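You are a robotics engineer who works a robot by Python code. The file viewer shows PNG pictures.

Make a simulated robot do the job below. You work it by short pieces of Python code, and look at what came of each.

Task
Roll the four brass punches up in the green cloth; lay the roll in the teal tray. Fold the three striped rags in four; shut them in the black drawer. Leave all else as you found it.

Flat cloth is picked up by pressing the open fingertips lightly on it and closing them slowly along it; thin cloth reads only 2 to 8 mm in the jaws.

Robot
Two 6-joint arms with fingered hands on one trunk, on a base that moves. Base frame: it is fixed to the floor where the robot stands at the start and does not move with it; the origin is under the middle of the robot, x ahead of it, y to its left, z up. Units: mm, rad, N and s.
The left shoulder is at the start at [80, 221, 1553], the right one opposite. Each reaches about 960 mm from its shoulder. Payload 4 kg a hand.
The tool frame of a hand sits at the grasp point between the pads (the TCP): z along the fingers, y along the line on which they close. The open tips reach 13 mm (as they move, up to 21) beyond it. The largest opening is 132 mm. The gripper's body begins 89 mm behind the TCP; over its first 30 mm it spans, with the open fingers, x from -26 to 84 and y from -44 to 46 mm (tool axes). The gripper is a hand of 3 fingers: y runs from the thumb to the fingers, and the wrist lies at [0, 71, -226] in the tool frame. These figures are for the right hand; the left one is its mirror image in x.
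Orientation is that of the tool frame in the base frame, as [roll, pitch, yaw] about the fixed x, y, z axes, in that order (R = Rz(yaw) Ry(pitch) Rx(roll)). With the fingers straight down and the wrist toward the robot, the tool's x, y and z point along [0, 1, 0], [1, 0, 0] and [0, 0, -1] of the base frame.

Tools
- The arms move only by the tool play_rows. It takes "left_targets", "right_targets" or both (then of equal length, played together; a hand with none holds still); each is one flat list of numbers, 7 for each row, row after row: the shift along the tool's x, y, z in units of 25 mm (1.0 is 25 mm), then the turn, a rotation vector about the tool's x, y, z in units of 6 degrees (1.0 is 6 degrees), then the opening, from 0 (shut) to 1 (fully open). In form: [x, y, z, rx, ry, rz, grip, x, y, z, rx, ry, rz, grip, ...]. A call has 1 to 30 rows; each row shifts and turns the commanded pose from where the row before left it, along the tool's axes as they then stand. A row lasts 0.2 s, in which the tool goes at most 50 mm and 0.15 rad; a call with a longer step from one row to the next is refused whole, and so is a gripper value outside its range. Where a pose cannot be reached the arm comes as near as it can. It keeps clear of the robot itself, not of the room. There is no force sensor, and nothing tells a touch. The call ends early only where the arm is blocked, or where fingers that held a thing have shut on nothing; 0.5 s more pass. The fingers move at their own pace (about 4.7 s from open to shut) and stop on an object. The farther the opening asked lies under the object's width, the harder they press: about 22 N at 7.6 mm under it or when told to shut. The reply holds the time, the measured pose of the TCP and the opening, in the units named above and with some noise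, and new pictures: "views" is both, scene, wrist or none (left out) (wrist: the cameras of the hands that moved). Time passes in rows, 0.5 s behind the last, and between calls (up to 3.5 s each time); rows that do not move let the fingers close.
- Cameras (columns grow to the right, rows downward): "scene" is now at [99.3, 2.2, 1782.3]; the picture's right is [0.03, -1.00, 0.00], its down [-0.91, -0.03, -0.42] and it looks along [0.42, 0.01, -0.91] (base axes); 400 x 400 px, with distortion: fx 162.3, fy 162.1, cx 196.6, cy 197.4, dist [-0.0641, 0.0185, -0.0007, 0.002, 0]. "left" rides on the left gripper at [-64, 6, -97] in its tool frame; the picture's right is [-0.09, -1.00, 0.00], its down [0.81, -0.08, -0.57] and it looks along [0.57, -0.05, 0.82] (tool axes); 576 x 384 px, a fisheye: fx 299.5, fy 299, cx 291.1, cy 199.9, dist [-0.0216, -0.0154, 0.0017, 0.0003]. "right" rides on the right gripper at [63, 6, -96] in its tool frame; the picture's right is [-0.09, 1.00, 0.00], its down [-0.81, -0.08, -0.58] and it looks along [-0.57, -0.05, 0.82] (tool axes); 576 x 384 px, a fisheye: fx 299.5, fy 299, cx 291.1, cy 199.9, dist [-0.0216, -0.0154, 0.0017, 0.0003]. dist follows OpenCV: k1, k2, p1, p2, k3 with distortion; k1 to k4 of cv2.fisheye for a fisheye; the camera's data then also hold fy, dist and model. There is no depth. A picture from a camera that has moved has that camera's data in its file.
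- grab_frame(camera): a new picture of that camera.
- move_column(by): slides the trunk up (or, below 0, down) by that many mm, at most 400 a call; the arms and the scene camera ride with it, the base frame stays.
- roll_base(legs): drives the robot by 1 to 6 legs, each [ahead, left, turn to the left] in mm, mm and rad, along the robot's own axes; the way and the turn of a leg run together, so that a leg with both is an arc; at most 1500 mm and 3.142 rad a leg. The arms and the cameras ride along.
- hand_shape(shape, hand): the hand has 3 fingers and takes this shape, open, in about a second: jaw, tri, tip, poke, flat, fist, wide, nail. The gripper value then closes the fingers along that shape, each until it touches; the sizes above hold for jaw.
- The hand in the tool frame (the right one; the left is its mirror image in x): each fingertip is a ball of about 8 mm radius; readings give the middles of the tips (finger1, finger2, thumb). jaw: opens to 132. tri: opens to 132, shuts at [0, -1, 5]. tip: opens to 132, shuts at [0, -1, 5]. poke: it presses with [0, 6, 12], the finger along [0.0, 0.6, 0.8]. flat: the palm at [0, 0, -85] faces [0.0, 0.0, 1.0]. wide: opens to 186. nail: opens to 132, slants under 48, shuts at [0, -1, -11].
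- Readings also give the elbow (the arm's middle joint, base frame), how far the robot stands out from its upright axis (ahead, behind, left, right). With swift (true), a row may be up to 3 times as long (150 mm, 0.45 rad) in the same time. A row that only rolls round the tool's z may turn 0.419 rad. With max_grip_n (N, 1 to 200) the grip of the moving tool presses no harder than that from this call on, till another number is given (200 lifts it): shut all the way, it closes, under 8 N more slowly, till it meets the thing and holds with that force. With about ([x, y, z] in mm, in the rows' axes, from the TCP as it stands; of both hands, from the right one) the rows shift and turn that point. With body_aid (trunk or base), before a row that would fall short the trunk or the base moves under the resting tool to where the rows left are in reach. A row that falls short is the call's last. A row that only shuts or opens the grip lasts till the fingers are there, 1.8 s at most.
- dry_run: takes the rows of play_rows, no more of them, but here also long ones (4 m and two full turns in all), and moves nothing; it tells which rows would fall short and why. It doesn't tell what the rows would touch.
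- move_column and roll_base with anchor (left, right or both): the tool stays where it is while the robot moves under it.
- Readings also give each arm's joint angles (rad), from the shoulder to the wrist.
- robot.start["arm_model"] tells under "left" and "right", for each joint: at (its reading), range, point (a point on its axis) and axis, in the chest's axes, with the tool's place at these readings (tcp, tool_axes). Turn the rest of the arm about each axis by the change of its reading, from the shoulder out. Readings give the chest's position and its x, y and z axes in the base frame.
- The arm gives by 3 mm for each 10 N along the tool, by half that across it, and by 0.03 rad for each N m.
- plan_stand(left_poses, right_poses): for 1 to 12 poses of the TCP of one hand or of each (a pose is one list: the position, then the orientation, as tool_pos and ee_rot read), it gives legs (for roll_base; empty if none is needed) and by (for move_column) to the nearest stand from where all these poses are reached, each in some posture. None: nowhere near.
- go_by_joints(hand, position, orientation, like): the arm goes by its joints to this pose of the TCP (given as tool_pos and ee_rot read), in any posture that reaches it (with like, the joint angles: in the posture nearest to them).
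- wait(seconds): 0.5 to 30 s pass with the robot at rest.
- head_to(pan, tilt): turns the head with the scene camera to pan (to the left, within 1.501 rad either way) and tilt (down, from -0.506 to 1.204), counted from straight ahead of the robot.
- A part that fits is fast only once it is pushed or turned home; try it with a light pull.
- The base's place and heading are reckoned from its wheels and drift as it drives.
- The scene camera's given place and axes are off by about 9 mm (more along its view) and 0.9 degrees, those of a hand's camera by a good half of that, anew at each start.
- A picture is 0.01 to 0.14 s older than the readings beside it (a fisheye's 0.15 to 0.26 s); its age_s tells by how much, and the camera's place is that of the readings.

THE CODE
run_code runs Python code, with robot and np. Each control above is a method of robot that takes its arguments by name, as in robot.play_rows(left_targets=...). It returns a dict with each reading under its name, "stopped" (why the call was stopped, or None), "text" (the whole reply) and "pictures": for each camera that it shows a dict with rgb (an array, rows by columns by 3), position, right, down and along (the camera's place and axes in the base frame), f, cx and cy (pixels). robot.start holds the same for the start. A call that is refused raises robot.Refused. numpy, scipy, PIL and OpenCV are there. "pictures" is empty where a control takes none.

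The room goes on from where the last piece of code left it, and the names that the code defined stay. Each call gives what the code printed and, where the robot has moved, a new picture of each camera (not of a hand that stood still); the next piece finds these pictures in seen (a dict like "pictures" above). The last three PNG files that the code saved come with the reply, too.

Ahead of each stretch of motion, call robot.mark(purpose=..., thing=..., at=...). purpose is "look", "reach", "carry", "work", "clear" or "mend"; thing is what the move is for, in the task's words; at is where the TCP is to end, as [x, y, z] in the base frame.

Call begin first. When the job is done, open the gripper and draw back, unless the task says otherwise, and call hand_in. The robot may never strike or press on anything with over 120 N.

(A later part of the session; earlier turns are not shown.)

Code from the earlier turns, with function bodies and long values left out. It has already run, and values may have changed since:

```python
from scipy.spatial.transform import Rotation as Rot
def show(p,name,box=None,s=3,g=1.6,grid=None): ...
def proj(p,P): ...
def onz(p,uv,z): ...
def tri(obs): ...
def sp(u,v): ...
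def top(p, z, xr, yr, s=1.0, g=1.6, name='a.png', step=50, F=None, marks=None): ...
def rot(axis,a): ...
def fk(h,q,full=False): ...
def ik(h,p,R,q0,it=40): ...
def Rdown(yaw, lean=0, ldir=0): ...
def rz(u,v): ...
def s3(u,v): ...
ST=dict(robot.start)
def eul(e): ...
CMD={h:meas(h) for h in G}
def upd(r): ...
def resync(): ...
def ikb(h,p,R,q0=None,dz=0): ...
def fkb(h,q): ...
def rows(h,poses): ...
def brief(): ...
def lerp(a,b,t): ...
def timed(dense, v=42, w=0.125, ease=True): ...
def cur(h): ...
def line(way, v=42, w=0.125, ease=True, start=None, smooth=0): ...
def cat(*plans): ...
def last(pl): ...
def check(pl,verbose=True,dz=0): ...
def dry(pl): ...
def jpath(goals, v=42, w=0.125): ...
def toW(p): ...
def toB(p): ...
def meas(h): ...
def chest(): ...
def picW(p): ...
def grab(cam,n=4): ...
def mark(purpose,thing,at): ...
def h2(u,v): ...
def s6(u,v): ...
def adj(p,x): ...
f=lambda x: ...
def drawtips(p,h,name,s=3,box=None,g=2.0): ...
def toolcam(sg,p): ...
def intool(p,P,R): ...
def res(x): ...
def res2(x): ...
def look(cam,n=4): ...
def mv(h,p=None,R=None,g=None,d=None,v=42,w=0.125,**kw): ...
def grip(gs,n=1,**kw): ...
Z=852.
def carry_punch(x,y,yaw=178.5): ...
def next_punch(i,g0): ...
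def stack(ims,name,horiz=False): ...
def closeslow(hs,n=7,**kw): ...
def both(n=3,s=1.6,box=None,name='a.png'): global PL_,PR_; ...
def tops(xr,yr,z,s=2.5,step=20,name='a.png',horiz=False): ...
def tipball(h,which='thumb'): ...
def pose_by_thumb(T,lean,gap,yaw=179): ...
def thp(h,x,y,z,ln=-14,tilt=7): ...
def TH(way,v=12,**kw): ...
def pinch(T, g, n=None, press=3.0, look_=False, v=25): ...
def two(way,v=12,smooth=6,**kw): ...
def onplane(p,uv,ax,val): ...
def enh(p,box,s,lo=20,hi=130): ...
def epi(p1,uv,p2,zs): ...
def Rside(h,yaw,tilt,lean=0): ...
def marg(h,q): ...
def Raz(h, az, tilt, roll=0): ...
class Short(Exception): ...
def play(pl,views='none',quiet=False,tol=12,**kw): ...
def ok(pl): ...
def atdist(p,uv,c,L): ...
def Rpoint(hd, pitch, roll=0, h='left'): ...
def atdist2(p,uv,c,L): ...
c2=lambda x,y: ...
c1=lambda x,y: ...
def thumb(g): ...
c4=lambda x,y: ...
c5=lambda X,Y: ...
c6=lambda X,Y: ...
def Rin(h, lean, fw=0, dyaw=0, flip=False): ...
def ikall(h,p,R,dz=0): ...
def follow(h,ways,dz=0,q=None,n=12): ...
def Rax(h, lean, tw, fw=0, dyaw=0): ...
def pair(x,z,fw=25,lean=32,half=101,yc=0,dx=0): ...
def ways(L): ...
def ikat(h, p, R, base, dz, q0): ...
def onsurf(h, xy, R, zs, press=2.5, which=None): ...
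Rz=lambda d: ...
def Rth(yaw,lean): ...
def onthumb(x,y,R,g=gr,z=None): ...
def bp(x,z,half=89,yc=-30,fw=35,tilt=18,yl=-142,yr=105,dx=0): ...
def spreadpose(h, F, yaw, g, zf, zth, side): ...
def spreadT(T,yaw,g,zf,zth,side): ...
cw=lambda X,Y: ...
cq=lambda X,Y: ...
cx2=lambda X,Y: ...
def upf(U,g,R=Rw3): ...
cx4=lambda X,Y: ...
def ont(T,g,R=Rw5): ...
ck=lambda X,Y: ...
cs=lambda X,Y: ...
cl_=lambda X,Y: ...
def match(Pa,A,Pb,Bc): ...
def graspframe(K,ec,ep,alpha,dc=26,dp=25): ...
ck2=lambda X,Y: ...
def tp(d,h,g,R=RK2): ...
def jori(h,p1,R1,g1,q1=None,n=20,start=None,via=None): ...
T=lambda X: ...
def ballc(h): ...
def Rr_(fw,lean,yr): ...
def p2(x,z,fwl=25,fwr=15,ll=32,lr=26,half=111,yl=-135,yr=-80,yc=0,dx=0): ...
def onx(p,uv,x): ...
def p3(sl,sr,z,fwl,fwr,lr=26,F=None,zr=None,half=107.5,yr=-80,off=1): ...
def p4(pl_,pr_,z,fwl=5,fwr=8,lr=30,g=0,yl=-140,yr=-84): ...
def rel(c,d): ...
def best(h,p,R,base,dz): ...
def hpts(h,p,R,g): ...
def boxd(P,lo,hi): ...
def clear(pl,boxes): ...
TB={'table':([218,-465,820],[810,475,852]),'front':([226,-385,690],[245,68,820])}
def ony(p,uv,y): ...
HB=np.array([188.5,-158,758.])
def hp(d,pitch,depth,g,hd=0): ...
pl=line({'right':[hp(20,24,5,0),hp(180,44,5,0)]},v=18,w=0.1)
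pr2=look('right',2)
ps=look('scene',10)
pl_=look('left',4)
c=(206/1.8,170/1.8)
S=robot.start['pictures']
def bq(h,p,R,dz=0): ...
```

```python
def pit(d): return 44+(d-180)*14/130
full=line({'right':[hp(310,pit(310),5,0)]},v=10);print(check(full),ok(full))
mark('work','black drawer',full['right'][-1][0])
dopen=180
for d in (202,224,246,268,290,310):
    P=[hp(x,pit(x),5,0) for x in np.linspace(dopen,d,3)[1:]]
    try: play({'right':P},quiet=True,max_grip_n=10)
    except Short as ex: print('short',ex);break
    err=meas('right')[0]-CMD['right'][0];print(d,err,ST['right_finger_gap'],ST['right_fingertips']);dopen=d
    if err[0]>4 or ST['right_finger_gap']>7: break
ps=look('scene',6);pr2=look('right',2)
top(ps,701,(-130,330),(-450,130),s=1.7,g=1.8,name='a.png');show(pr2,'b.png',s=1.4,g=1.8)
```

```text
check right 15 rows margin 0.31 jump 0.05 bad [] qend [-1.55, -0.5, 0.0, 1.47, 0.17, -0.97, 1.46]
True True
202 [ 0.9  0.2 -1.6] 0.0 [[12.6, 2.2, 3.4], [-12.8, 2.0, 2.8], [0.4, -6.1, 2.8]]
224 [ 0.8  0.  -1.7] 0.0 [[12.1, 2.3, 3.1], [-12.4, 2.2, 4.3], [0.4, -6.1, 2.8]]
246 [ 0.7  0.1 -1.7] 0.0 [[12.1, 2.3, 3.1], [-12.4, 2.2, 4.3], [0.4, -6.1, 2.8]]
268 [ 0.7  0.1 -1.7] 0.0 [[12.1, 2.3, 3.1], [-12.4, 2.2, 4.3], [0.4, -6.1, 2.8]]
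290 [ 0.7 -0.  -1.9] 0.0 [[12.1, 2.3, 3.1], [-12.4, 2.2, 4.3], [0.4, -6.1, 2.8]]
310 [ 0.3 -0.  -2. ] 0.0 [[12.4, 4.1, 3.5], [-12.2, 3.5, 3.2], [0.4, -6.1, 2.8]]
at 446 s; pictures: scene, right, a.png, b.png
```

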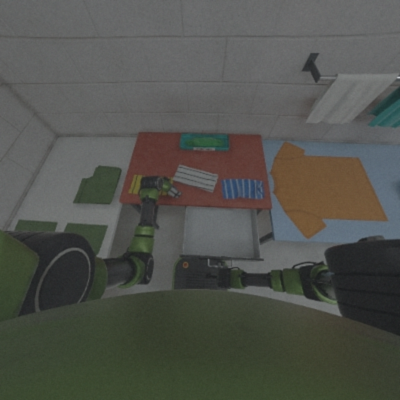

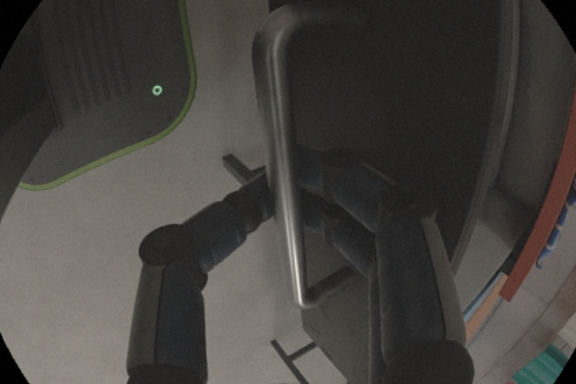

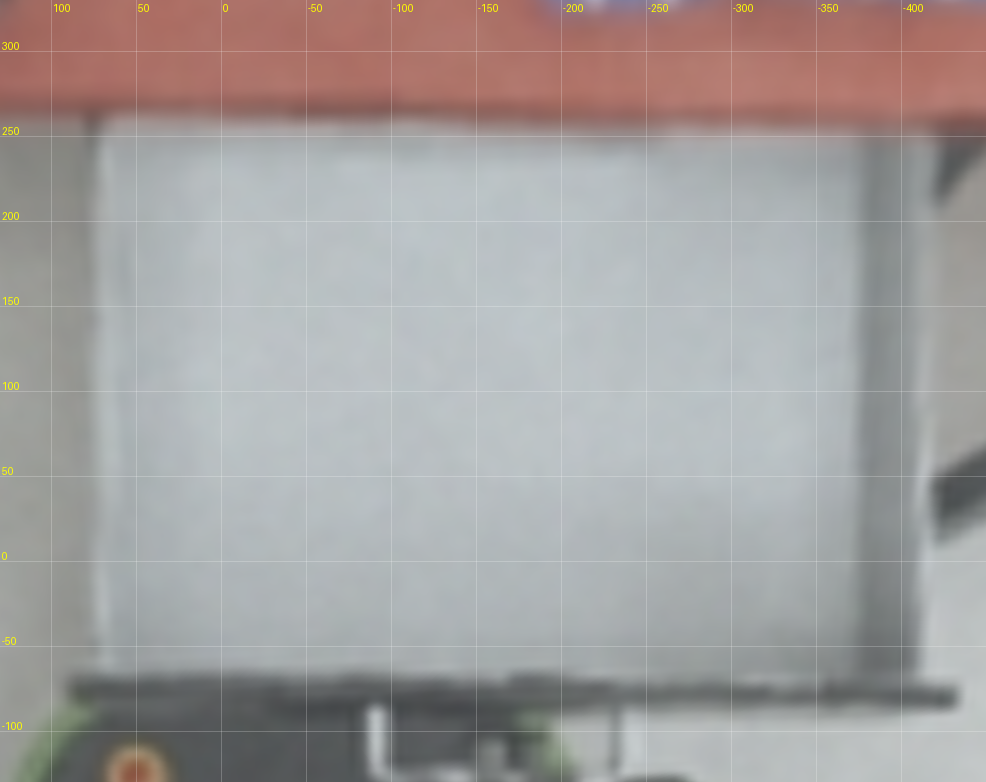

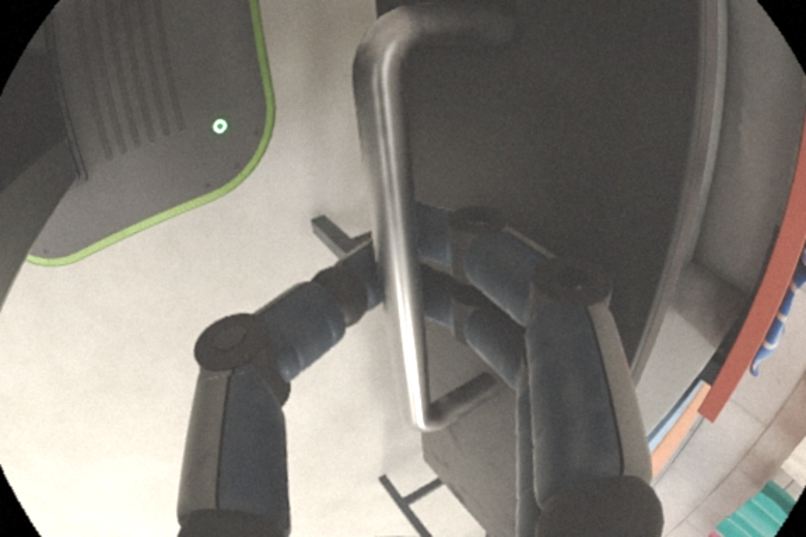

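```python
DX=-310
DB={'table':TB['table'],'front':([221+DX,-394,689],[242+DX,72,821]),'wallL':([221+DX,55,689],[230,68,818]),'wallR':([221+DX,-386,689],[230,-373,818]),'floor':([221+DX,-386,689],[400,68,701])}
c=cur('right');zt=c[1][:,2]
P=[(c[0]+[-1,0,0],c[1],.06),(c[0]+[-2,0,0],c[1],.12),(c[0]+[-3,0,0],c[1],.16),(c[0]+[-3,0,0]-zt*6,c[1],.17),(c[0]+[-3,0,0]-zt*20,c[1],.17)]
Rb=Rdown(94,3,0)
qb=min(ikall('right',[322,-294,940],Rb),key=lambda s:np.abs(s-np.array(ST['right_joint angles'])).max());print(np.round(qb,2),marg('right',qb))
q0,_=ikb('right',P[-1][0],P[-1][1])
from scipy.interpolate import PchipInterpolator as PC
def spl(h,start,pts,R1,g1,q1,ts=None,n=40,to=None):
    q0,_=ikb(h,start[0],start[1]);pts=np.array([start[0]]+list(pts),float)
    if ts is None: d=np.r_[0,np.cumsum(np.linalg.norm(np.diff(pts,axis=0),axis=1))];ts=d/d[-1]
    q1,_=ikb(h,pts[-1],R1,q1);f=PC(ts,pts);D=[start]
    for t in np.arange(1,n+1)/n:
        u=t if to is None else np.interp(t,*to)
        D.append((f(t),fkb(h,q0*(1-u)+q1*u)[1] if u<1 else R1,start[2]*(1-t)+g1*t))
    return D
D=spl('right',P[-1],[[-140,-158,815],[-125,-170,875],[0,-230,940],[200,-285,965],[322,-294,940]],Rb,.38,qb,to=([0,.15,.95,1],[0,0,1,1]))
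pb=timed({'right':D},v=42,w=0.135)
plB=cat({'right':P},pb);clear(plB,DB);print(check(plB),ok(plB))
```

```text
[-0.1  0.3  0.   1.3  2.4  1.5  1.6] 0.4244764197006816
right table 73.3 row 44 part 0
right front 0.5 row 2 part 3
right wallL 137.1 row 0 part 6
right wallR 140.4 row 28 part 0
right floor 49.0 row 0 part 0
check right 45 rows margin 0.00 jump 3.76 bad [(31, 506)] qend [-0.09, 0.3, 0.0, 1.26, -0.7, -1.53, -1.51]
right hand would fall short: row 14, 15, 16, 17, 18, 19, 20, 21, 22, 23, 24, 25, 26, 27, 28, 29, 30 (row 14: the arm would meet the robot's body; short by 3.0 mm and 0.035 rad; no clear posture reaches the last pose from here; it does with the base 100.0 mm ahead and 0.0 to the left; it does with the tool turned by [-0.14, -0.192, -0.105] rad about the base axes; with body_aid the robot looks for a place from which the rows are in reach)
False False
at 446 s; pictures: scene
```

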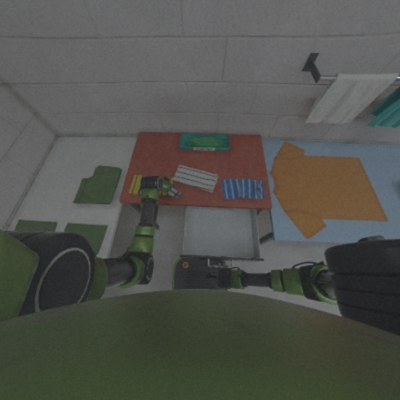

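```python
for yaw in (94,-86):
    for s in ikall('right',[331,-294,862],Rdown(yaw,1,yaw)): print(yaw,np.round(s,2),round(marg('right',s),2))
Rb=Rdown(-86,4,0)
qb,_=ikb('right',[322,-294,940],Rb,np.array([-.1,.3,0,1.2,0,-1.5,1.6]));print(np.round(qb,2))
D=spl('right',P[-1],[[-138,-180,805],[-118,-230,862],[0,-280,925],[200,-294,955],[322,-294,935]],Rb,.38,qb,to=([0,.1,.95,1],[0,0,1,1]))
pb=timed({'right':D},v=42,w=0.135)
plB=cat({'right':P},pb);clear(plB,DB);print(check(plB),ok(plB))
```

```text
94 [-0.1  0.4  0.   0.8 -0.7 -1.3 -1.4] 0.68
94 [-0.1  0.5  0.   0.8  2.4  1.3  1.8] 0.43
-86 [ 0.2  0.5  0.   0.7  0.7 -1.4  1.1] 0.58
-86 [ 0.2  0.5  0.   0.7 -2.5  1.4 -2. ] 0.38
[ 0.2  0.3  0.   1.2  0.7 -1.7  1.3]
right table 68.3 row 20 part 1
right front 0.5 row 2 part 3
right wallL 137.1 row 0 part 6
right wallR 117.0 row 10 part 1
right floor 49.0 row 0 part 0
check right 21 rows margin 0.01 jump 0.56 bad [] qend [0.2, 0.34, 0.0, 1.18, 0.68, -1.65, 1.29]
True True
at 446 s; pictures: scene
```

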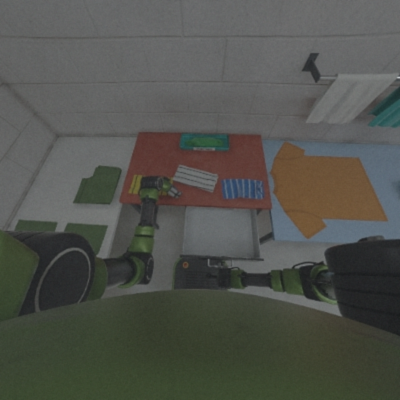

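```python
def qline(h,P):
    q=np.array(ST[h+'_joint angles']);o=[]
    for p,R,g in P: q,e=ikb(h,p,R,q);o.append(q)
    return np.array(o)
print(np.round(qline('right',plB['right'])[4::2],2))
def jspl(h,start,Q,g1,n=50):
    q0,_=ikb(h,start[0],start[1]);Q=np.array([q0]+list(Q));d=np.r_[0,np.cumsum(np.linalg.norm(np.diff(Q,axis=0),axis=1))];f=PC(d/d[-1],Q)
    return [start]+[(*fkb(h,f(t)),start[2]*(1-t)+g1*t) for t in np.arange(1,n+1)/n]
qa,_=ikb('right',[-136,-180,815],P[-1][1]);qm,_=ikb('right',[-95,-245,885],Rpoint(-10,58,90,'right'),qa);qm2,_=ikb('right',[120,-290,940],Rdown(-55,18,0),qm)
print(np.round([qa,qm,qm2],2))
D=jspl('right',P[-1],[qa,qm,qm2,qb],.38);pb=timed({'right':D},v=42,w=0.135)
plB=cat({'right':P},pb);clear({'right':plB['right'][4:]},DB);print(check(plB),ok(plB));print([np.round(p[0]).tolist() for p in pb['right'][::2]])
```

```text
[[-1.7 -0.5  0.   1.5  0.2 -1.   1.6]
 [-1.8 -0.7  0.   1.8  0.2 -1.1  1.7]
 [-1.  -0.8  0.   2.   0.2 -1.3  1.2]
 [-0.2 -0.7  0.   2.1  0.2 -1.6  0.7]
 [ 0.  -0.5  0.   2.   0.2 -1.9  0.8]
 [ 0.1 -0.2  0.   1.9  0.4 -2.   1. ]
 [ 0.2 -0.   0.   1.7  0.5 -2.   1.2]
 [ 0.2  0.2  0.   1.4  0.7 -1.8  1.3]
 [ 0.2  0.3  0.   1.2  0.7 -1.6  1.3]]
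[[-1.7 -0.7  0.   1.8  0.2 -1.1  1.7]
 [-0.9 -0.9  0.   2.   0.1 -1.2  1. ]
 [ 0.3 -0.3  0.   1.9  0.5 -1.9  0.7]]
right table 72.7 row 19 part 1
right front 12.0 row 0 part 3
right wallL 147.4 row 0 part 6
right wallR 109.8 row 11 part 1
right floor 70.8 row 0 part 0
check right 25 rows margin 0.12 jump 0.42 bad [] qend [0.2, 0.34, 0.0, 1.2, 0.69, -1.66, 1.3]
True True
[[-135.0, -166.0, 789.0], [-115.0, -205.0, 856.0], [-96.0, -251.0, 884.0], [-86.0, -252.0, 880.0], [-44.0, -246.0, 885.0], [30.0, -262.0, 906.0], [104.0, -287.0, 934.0], [182.0, -300.0, 954.0], [256.0, -310.0, 946.0], [309.0, -300.0, 939.0]]
at 446 s; pictures: scene
```

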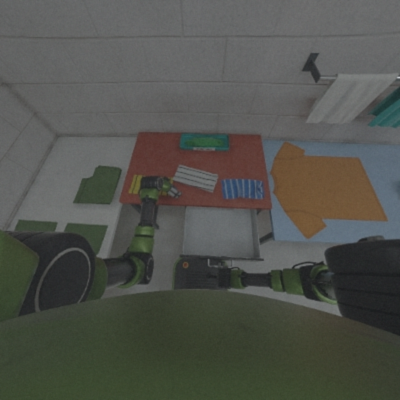

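```python
from scipy.spatial.transform import RotationSpline
def cspl(start,W,n=50,wr=330):
    W=[start]+[(np.array(p,float),R,g) for p,R,g in W]
    d=np.r_[0,np.cumsum([max(np.linalg.norm(b[0]-a[0]),wr*Rot.from_matrix(a[1].T@b[1]).magnitude(),1) for a,b in zip(W,W[1:])])];d/=d[-1]
    f=PC(d,np.array([w[0] for w in W]));R0=W[0][1]
    rv=np.array([Rot.from_matrix(R0.T@w[1]).as_rotvec() for w in W]);fr=PC(d,rv)
    return [start]+[(f(t),R0@Rot.from_rotvec(fr(t)).as_matrix(),float(np.interp(t,d,[w[2] for w in W]))) for t in np.arange(1,n+1)/n]
D=cspl(P[-1],[([-136,-185,815],P[-1][1],.18),([-100,-240,872],Rdown(-8,32,0),.21),([20,-280,920],Rdown(-32,29,0),.26),([190,-294,948],Rdown(-65,17,0),.33),([322,-294,935],Rb,.38)])
pb=timed({'right':D},v=40,w=0.135)
plB=cat({'right':P},pb);clear({'right':plB['right'][4:]},DB)
if check(plB) and ok(plB):
    mark('clear','black drawer',P[-1][0]);play({'right':P},quiet=True,max_grip_n=22)
    mark('reach','blue striped rag',pb['right'][-1][0]);play(pb)
    pr=look('right',3);ps=look('scene',4)
    top(pr,Z+2,(220,440),(-460,-130),s=3,g=1.5,name='a.png',step=20);show(pr,'b.png',s=1.6,g=1.5)
```

```text
right table 68.3 row 16 part 1
right front 12.0 row 0 part 3
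right wallL 147.4 row 0 part 6
right wallR 115.7 row 6 part 1
right floor 70.8 row 0 part 0
check right 21 rows margin 0.11 jump 0.93 bad [] qend [0.2, 0.34, 0.0, 1.18, 0.68, -1.65, 1.29]
right hand would fall short: row 11, 12 (row 11: the arm would meet the robot's body; short by 16.0 mm and 0.052 rad; another posture of the arm reaches the last pose; with body_aid the robot looks for a place from which the rows are in reach)
at 446 s; pictures: scene
```

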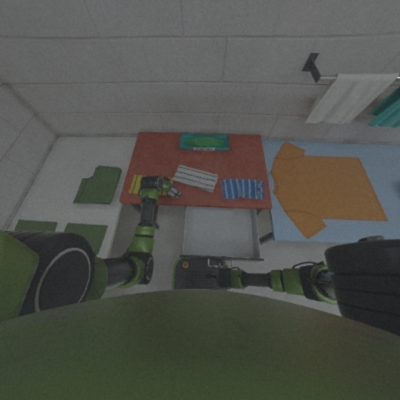

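```python
qa,_=ikb('right',[-136,-175,812],P[-1][1]);qm,_=ikb('right',[-85,-235,878],Rpoint(-12,66,90,'right'),qa);qm2,_=ikb('right',[140,-290,940],Rdown(-55,18,0),qm)
D=jspl('right',P[-1],[qa,qm,qm2,qb],.38,n=80)
def timedq(h,D,v=42,w=0.135,wq=0.26):
    Q=qline(h,D);c=np.array([max(np.linalg.norm(D[i+1][0]-D[i][0])/v,Rot.from_matrix(D[i][1].T@D[i+1][1]).magnitude()/w,np.abs(Q[i+1]-Q[i]).max()/wq) for i in range(len(D)-1)])
    s=np.r_[0,np.cumsum(c+1e-6)];T=s[-1];n=int(np.ceil(T+1));wt=np.ones(n);wt[0]=wt[-1]=.5;out=[]
    for t in np.cumsum(wt)/wt.sum()*T:
        i=int(np.clip(np.searchsorted(s,t-1e-9)-1,0,len(D)-2));out.append(lerp(D[i],D[i+1],np.clip((t-s[i])/(s[i+1]-s[i]),0,1)))
    return {h:out}
pb=timedq('right',D)
plB=cat({'right':P},pb);clear({'right':plB['right'][4:]},DB);print([np.round(p[0]).tolist() for p in pb['right'][::2]])
if check(plB) and ok(plB):
    mark('clear','black drawer',P[-1][0]);play({'right':P},quiet=True,max_grip_n=22)
    mark('reach','blue striped rag',pb['right'][-1][0]);play(pb)
    pr=look('right',3);ps=look('scene',4)
    top(pr,Z+2,(220,440),(-460,-130),s=3,g=1.5,name='a.png',step=20);show(pr,'b.png',s=1.6,g=1.5)
```

```text
right table 73.3 row 22 part 1
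right front 12.0 row 0 part 3
right wallL 147.4 row 0 part 6
right wallR 109.8 row 13 part 1
right floor 70.8 row 0 part 0
[[-135.0, -165.0, 789.0], [-116.0, -184.0, 851.0], [-88.0, -197.0, 873.0], [-84.0, -232.0, 878.0], [-75.0, -243.0, 878.0], [-23.0, -245.0, 887.0], [52.0, -264.0, 908.0], [125.0, -287.0, 934.0], [202.0, -298.0, 956.0], [270.0, -307.0, 952.0], [312.0, -299.0, 942.0]]
check right 27 rows margin 0.12 jump 0.25 bad [] qend [0.2, 0.34, 0.0, 1.2, 0.69, -1.66, 1.3]
left [258.5 104.2 939. ] err [-1.1 -0.   0.7] rot 0.1 gap 31.9 q [0.03, -0.04, 0.0, 1.64, 0.09, -0.99, -2.35]
right [ 321.3 -294.3  940.4] err [-0.8 -0.3  0.4] rot 0.1 gap 47.5 q [0.2, 0.32, 0.0, 1.23, 0.68, -1.67, 1.31]
t 453.3 chest z 1555.2 stopped None
at 453 s; pictures: scene, right, a.png, b.png
```

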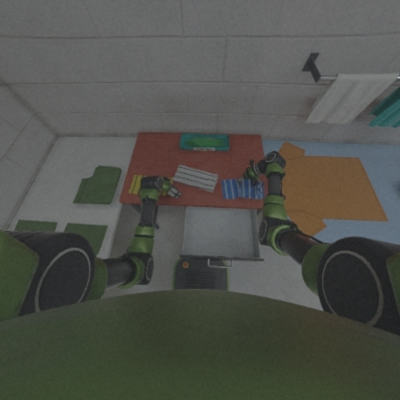

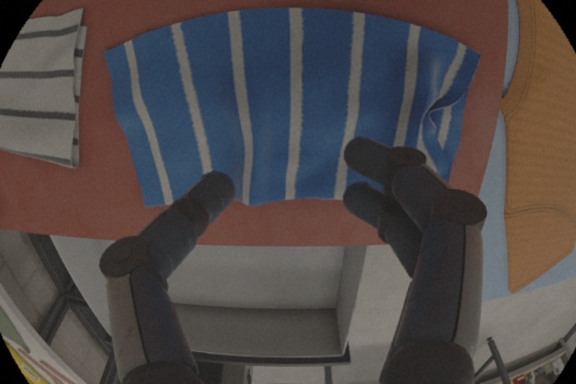

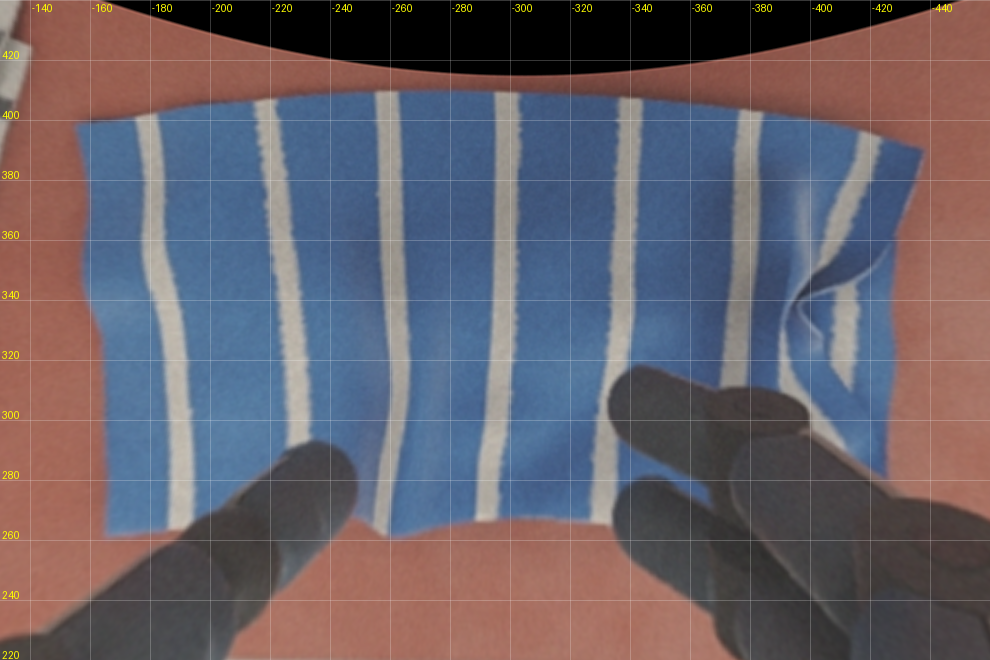

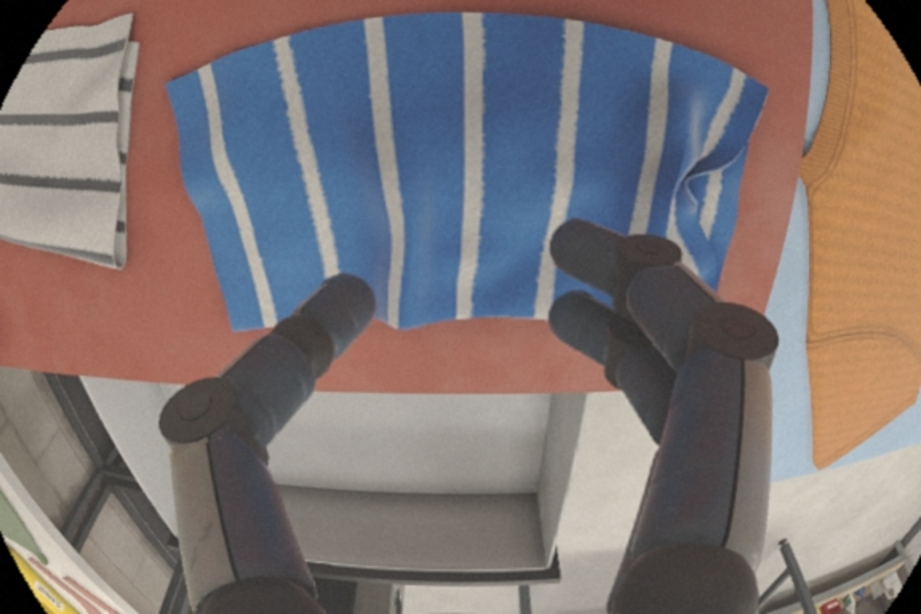

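```python
print(ST['right_fingertips'])
print('drawer',onz(pr,[(335.6,308),(170,303)],701),onz(pr,[(342,355),(180,350)],812))
mark('reach','blue striped rag',[336,-296,862])
Rp=Rdown(-92,1.0,-92)
pl=line({'right':[([334,-296,885],Rp,.38)]},v=26);pl=cat(pl,line({'right':[([336,-296,862.5],Rp,.38)]},v=8,start=last(pl)))
if check(pl) and ok(pl): play(pl)
print(ST['right_fingertips'])
```

```text
[[11.6, 32.1, 5.9], [-11.3, 32.3, 5.6], [0.1, -34.6, 3.8]]
drawer [[ -71.5 -370.8  701. ]
 [ -66.6  -41.   701. ]] [[ -63.  -370.4  812. ]
 [ -61.4  -93.1  812. ]]
check right 8 rows margin 0.37 jump 0.12 bad [] qend [0.19, 0.51, 0.0, 0.7, 0.69, -1.38, 1.23]
left [258.1 104.5 939.1] err [-1.6  0.3  0.8] rot 0.1 gap 31.9 q [0.03, -0.04, 0.0, 1.64, 0.09, -0.99, -2.35]
right [ 335.5 -295.3  865.7] err [-0.5  0.7  3.2] rot 0.4 gap 49.4 q [0.19, 0.49, 0.0, 0.74, 0.69, -1.4, 1.24]
t 455.4 chest z 1555.3 stopped None
[[11.7, 33.6, 4.1], [-12.0, 33.5, 4.8], [0.4, -33.2, 4.3]]
at 455 s; pictures: scene, right
```

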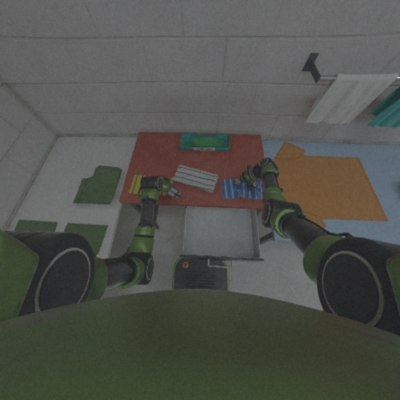

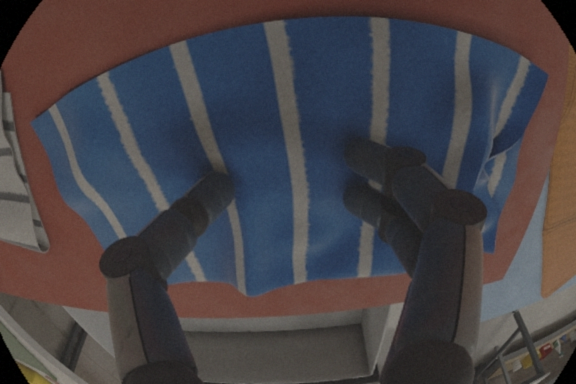

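```python
closeslow(['right'],10)
print(ST['right_fingertips'])
pr=look('right',3);ps=look('scene',4);pl_=look('left',2)
show(pr,'a.png',s=1.8,g=1.6);top(ps,Z+1,(200,480),(-480,-80),s=2,g=1.4,name='b.png')
```

```text
left [258.7 104.2 938.9] err [-0.9  0.   0.6] rot 0.0 gap 31.9 q [0.03, -0.04, 0.0, 1.64, 0.09, -0.99, -2.35]
right [ 335.8 -295.8  863.9] err [-0.2  0.2  1.4] rot 0.2 gap 10.2 q [0.19, 0.49, 0.0, 0.74, 0.69, -1.4, 1.24]
t 459.9 chest z 1555.2 stopped None
[[11.9, 8.3, 3.1], [-11.6, 9.5, 3.3], [-0.1, -7.0, 0.3]]
at 460 s; pictures: scene, right, a.png, b.png
```

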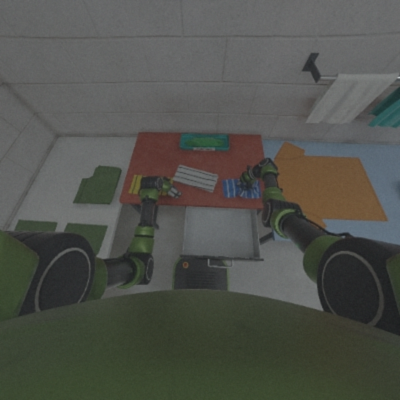

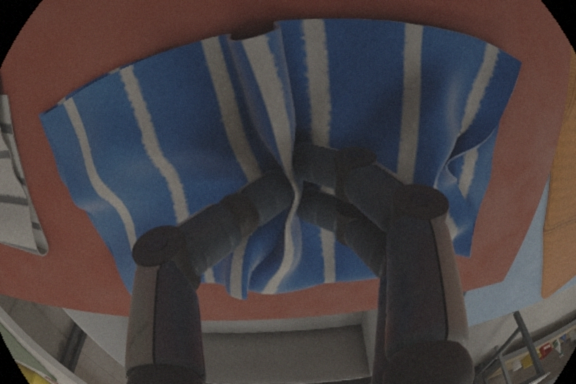

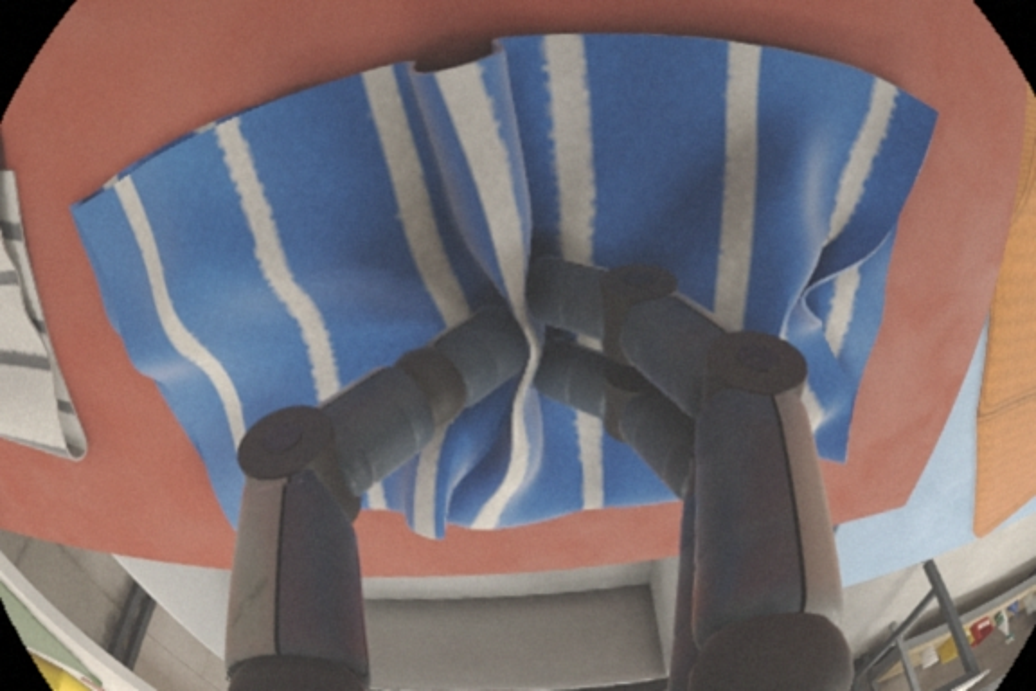

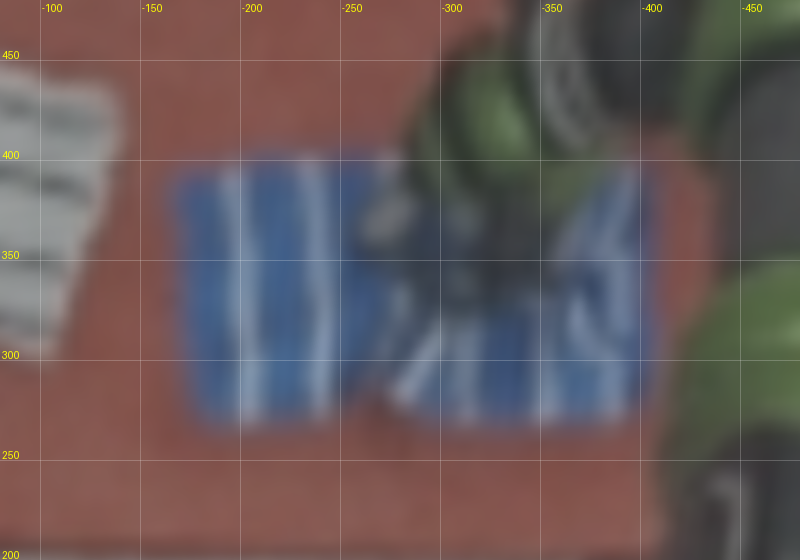

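```python
c=cur('right')
pl=line({'right':[(c[0]+[0,0,25],c[1],0)]},v=10);pl=cat(pl,line({'right':[([325,-296,1005],Rdown(-90,6,0),0)]},v=22,start=last(pl)))
mark('work','blue striped rag',pl['right'][-1][0])
if check(pl) and ok(pl): play(pl)
pr=look('right',2);ps=look('scene',4);pl_=look('left',2)
show(pr,'a.png',s=1.8,g=1.6);show(ps,'b.png',box=(210,150,290,220),s=11,g=1.6);show(pl_,'c.png',s=1.8,g=1.6)
```

```text
check right 11 rows margin 0.26 jump 0.12 bad [] qend [0.2, 0.3, 0.0, 1.44, 0.72, -1.75, 1.46]
left [258.8 104.1 938.8] err [-0.8 -0.   0.5] rot 0.0 gap 31.9 q [0.03, -0.04, 0.0, 1.64, 0.09, -0.99, -2.35]
right [ 323.8 -296.2 1006.2] err [-1.2 -0.2  1.2] rot 0.2 gap 8.2 q [0.21, 0.29, 0.0, 1.47, 0.72, -1.76, 1.47]
t 462.6 chest z 1555.2 stopped None
at 464 s; pictures: scene, right, a.png, b.png, c.png
```

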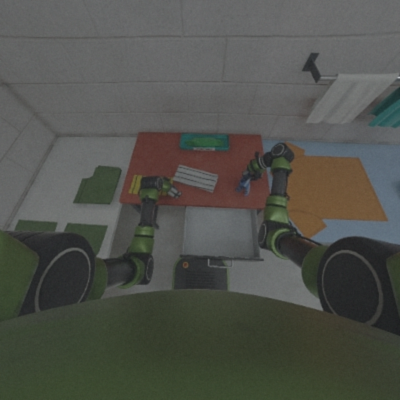

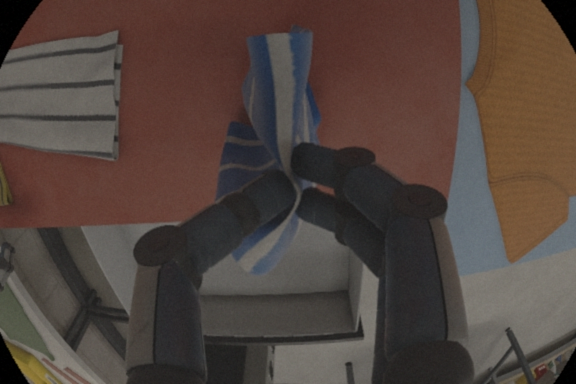

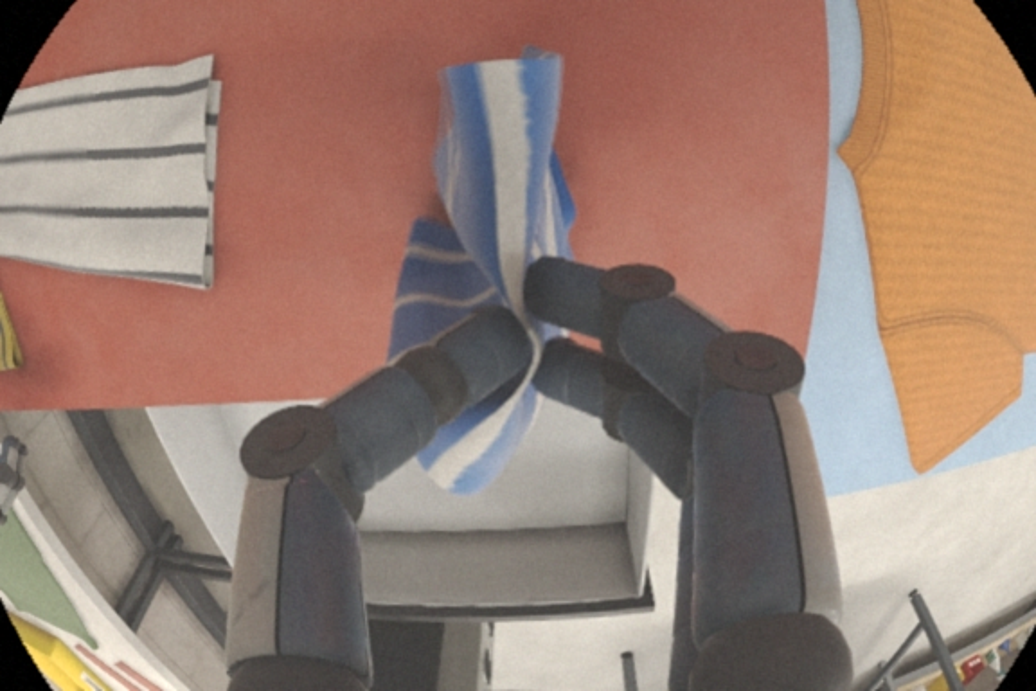

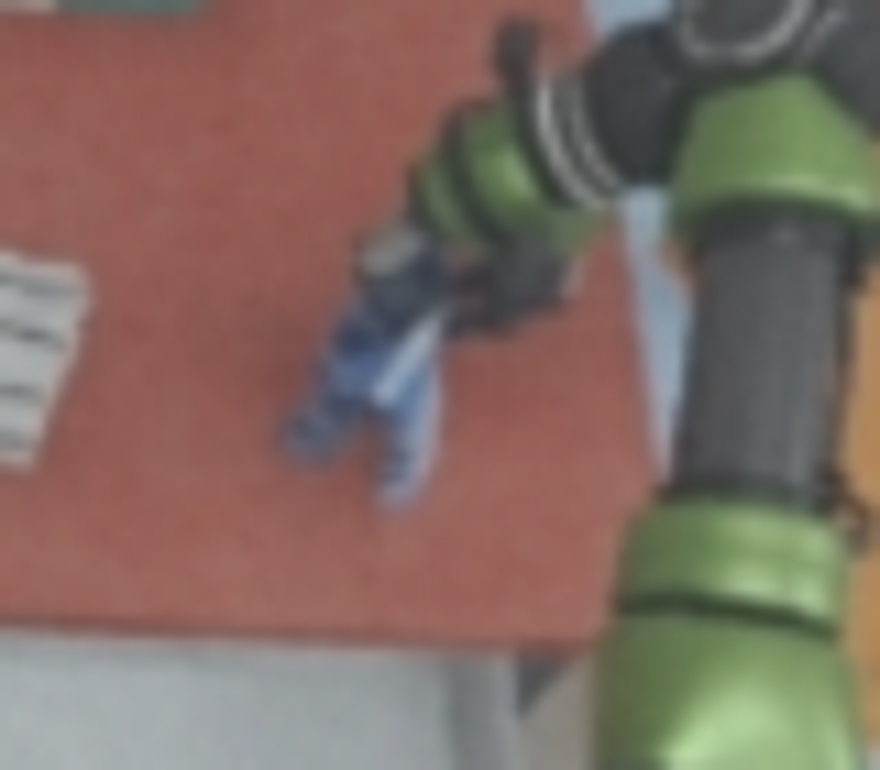

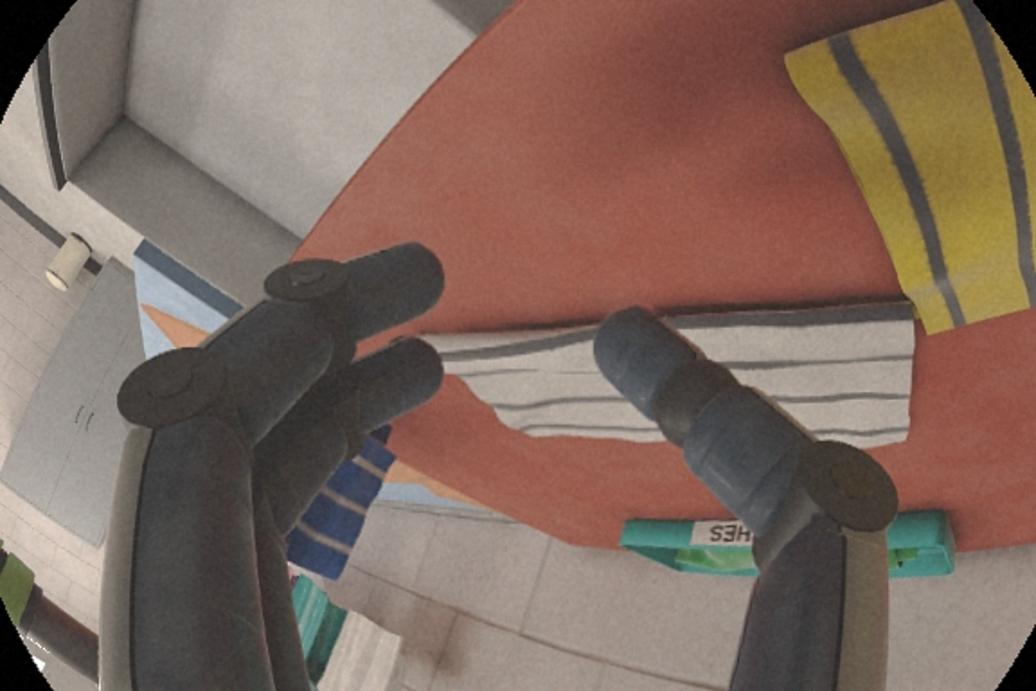

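```python
for uv in [(237.3,191.4),(246.4,195.6),(235.5,189.5)]: print(uv,onz(ps,[uv],890)[0])
for uv in [(230.5,121),(218,198),(319,122),(311,30)]: print(uv,onz(pr,[uv],890)[0])
print(tri([(pr,(230.5,121)),(pl_,(219,249))]),tri([(pr,(230.5,121)),(ps,(235.5,189.5))]))
ps=look('scene',10);enh(ps,(228,165,262,200),24,30,130).save('a.png');enh(pr,(200,10,340,290),3.5,15,130).save('b.png');enh(look('left',3),(140,220,240,340),7,10,110).save('c.png')
```

```text
(237.3, 191.4) [ 290.8 -254.   890. ]
(246.4, 195.6) [ 264.5 -306.4  890. ]
(235.5, 189.5) [ 303.3 -243.9  890. ]
(230.5, 121) [ 332.8 -246.9  890. ]
(218, 198) [ 263.4 -222.6  890. ]
(319, 122) [ 324.7 -317.7  890. ]
(311, 30) [ 399.2 -317.3  890. ]
(array([ 351. , -241.5,  893.5]), [18.4, 18.4]) (array([ 322.6, -245.2,  859.8]), [6.5, 6.5])
at 464 s; pictures: a.png, b.png, c.png
```

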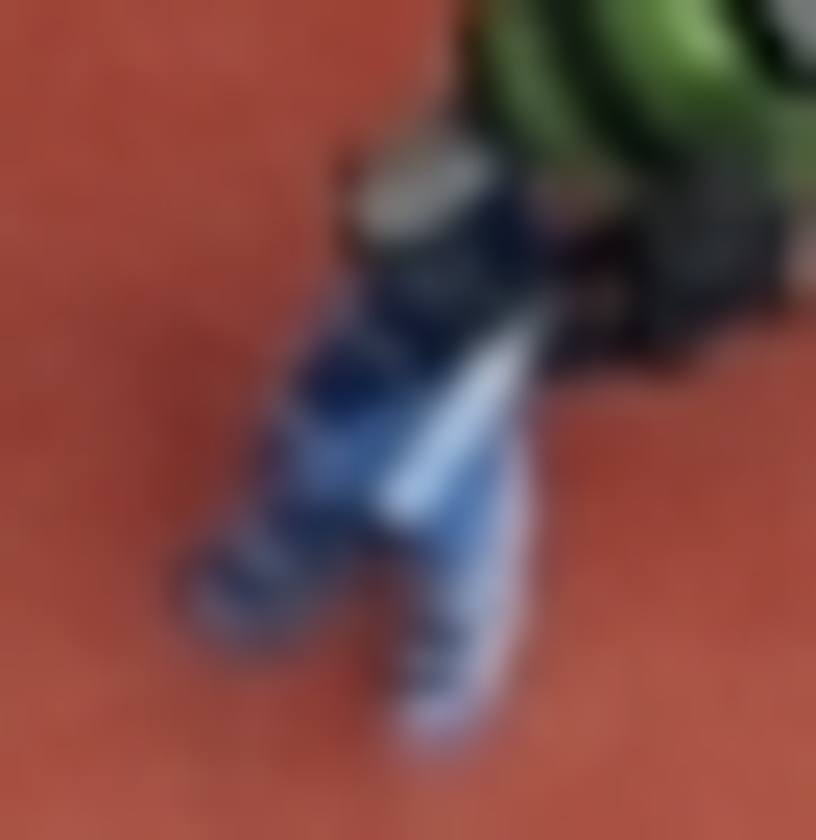

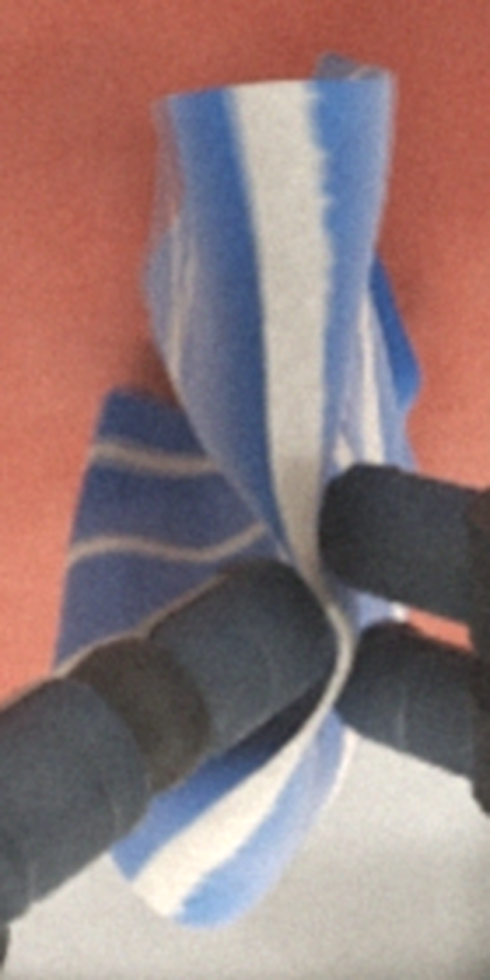

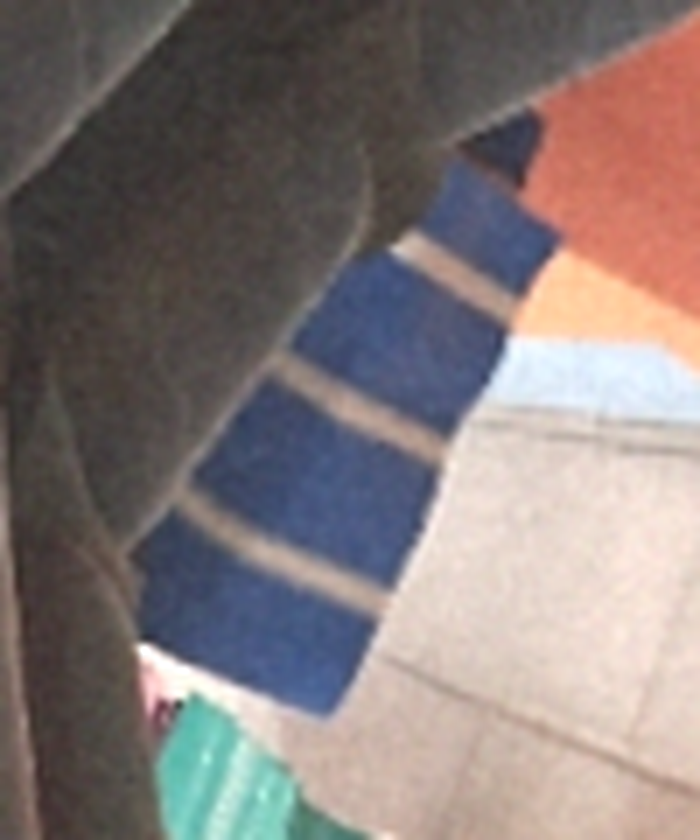

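```python
c=cur('right')
D=cspl(c,[([235,-300,1000],Rdown(-42,22,0),0),([160,-302,945],Rdown(-8,35,0),0),([148,-302,872],Rdown(0,38,0),0)])
pl=timedq('right',D,v=30,w=0.12);clear(pl,DB)
mark('carry','blue striped rag',pl['right'][-1][0])
if check(pl) and ok(pl): play(pl)
for i in range(2): grab('scene',1)
pr=look('right',2);ps=look('scene',4);pl_=look('left',2)
show(pr,'a.png',s=1.8,g=1.6);show(ps,'b.png',box=(205,180,285,270),s=10,g=1.6);show(pl_,'c.png',box=(0,0,300,250),s=3.4,g=1.6)
```

```text
right table 54.6 row 16 part 0
right front 154.8 row 16 part 7
right wallL 291.0 row 16 part 6
right wallR 72.1 row 16 part 1
right floor 153.3 row 16 part 2
check right 17 rows margin 0.00 jump 0.12 bad [(6, 4), (7, 11), (8, 13), (9, 6)] qend [0.14, -0.33, 0.0, 1.73, -0.01, -1.44, -0.14]
at 464 s; pictures: a.png, b.png, c.png
```

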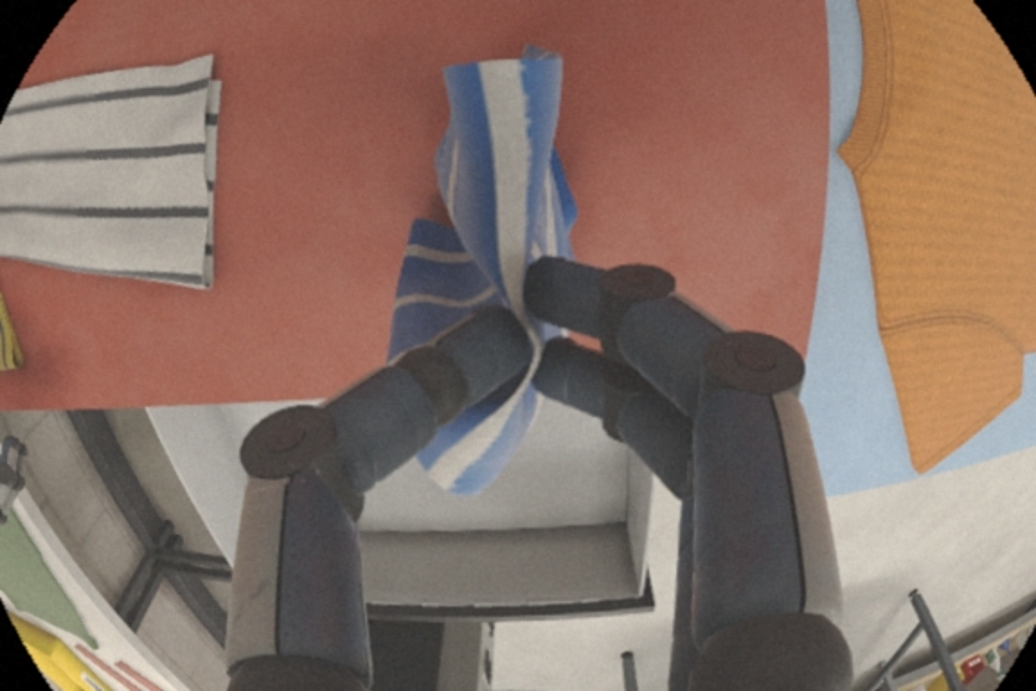

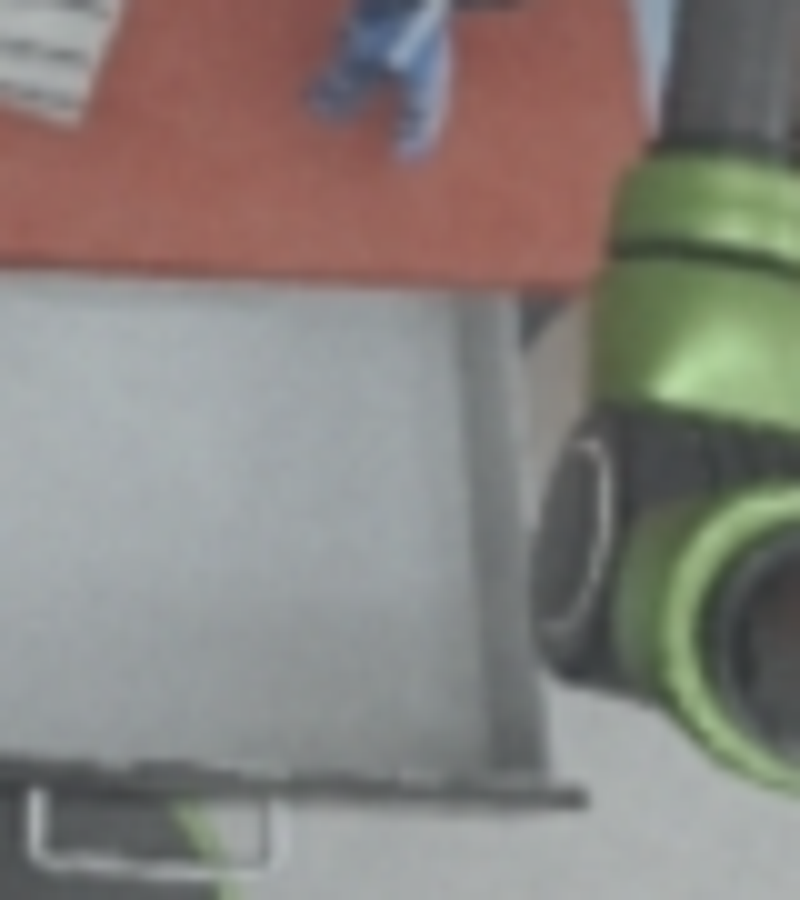

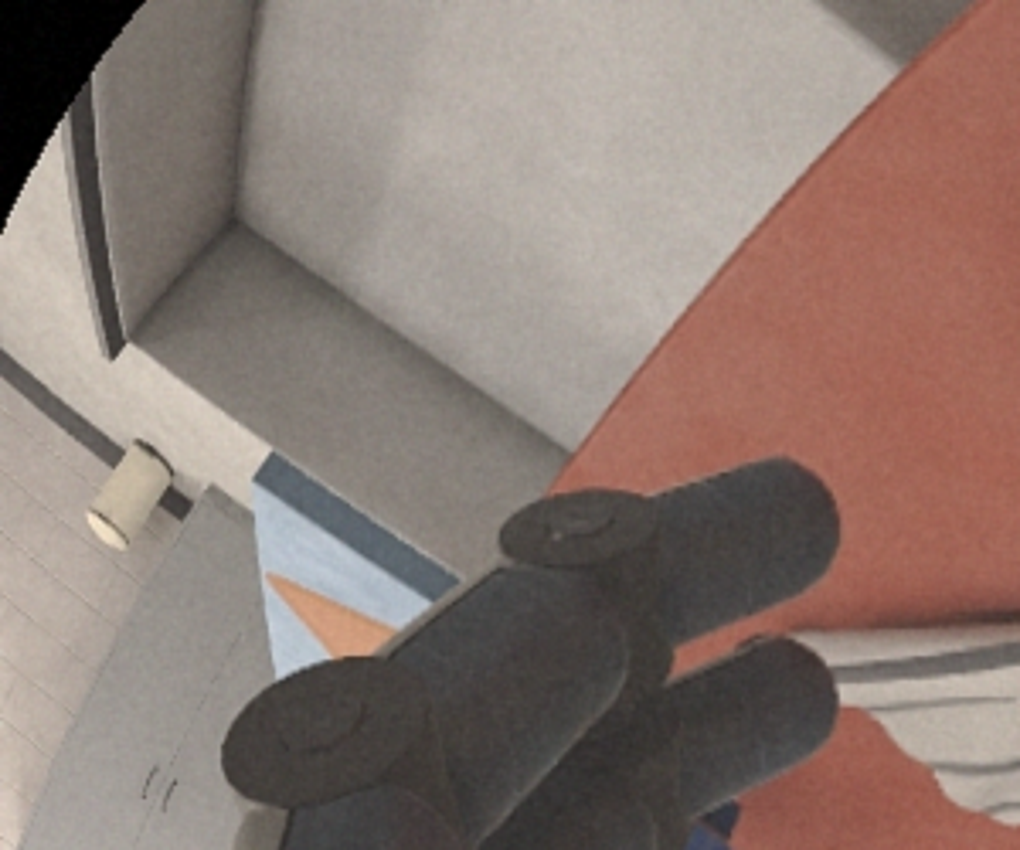

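```python
print('floor corner',tri([(pl_,(69.7,64.1)),(pr,(347.2,290))]),'rim',tri([(pl_,(38.5,100)),(pr,(356,331))]))
D=cspl(c,[([240,-300,1000],Rdown(-58,31,0),0),([160,-302,945],Rdown(-15,38,0),0),([148,-302,872],Rdown(0,38,0),0)])
pl=timedq('right',D,v=30,w=0.12)
mark('carry','blue striped rag',pl['right'][-1][0])
if check(pl) and ok(pl):
    play(pl)
    for i in range(2): grab('scene',1)
    pr=look('right',2);ps=look('scene',4);pl_=look('left',2)
    show(pr,'a.png',s=1.8,g=1.6);show(ps,'b.png',box=(205,180,285,270),s=10,g=1.6);show(pl_,'c.png',box=(0,0,300,250),s=3.4,g=1.6)
```

```text
floor corner (array([ -73.3, -371.7,  701.3]), [1.8, 1.8]) rim (array([ -75.6, -375.5,  805. ]), [0.4, 0.4])
check right 16 rows margin 0.19 jump 0.13 bad [] qend [0.14, -0.33, 0.0, 1.73, -0.01, -1.44, -0.14]
left [258.7 104.3 938.9] err [-0.9  0.1  0.6] rot 0.0 gap 31.9 q [0.03, -0.04, 0.0, 1.64, 0.09, -0.99, -2.35]
right [ 147.2 -302.   872.4] err [-0.8 -0.   0.4] rot 0.2 gap 7.9 q [0.14, -0.33, 0.0, 1.74, -0.01, -1.44, -0.13]
t 467.9 chest z 1555.2 stopped None
at 471 s; pictures: scene, right, a.png, b.png, c.png
```

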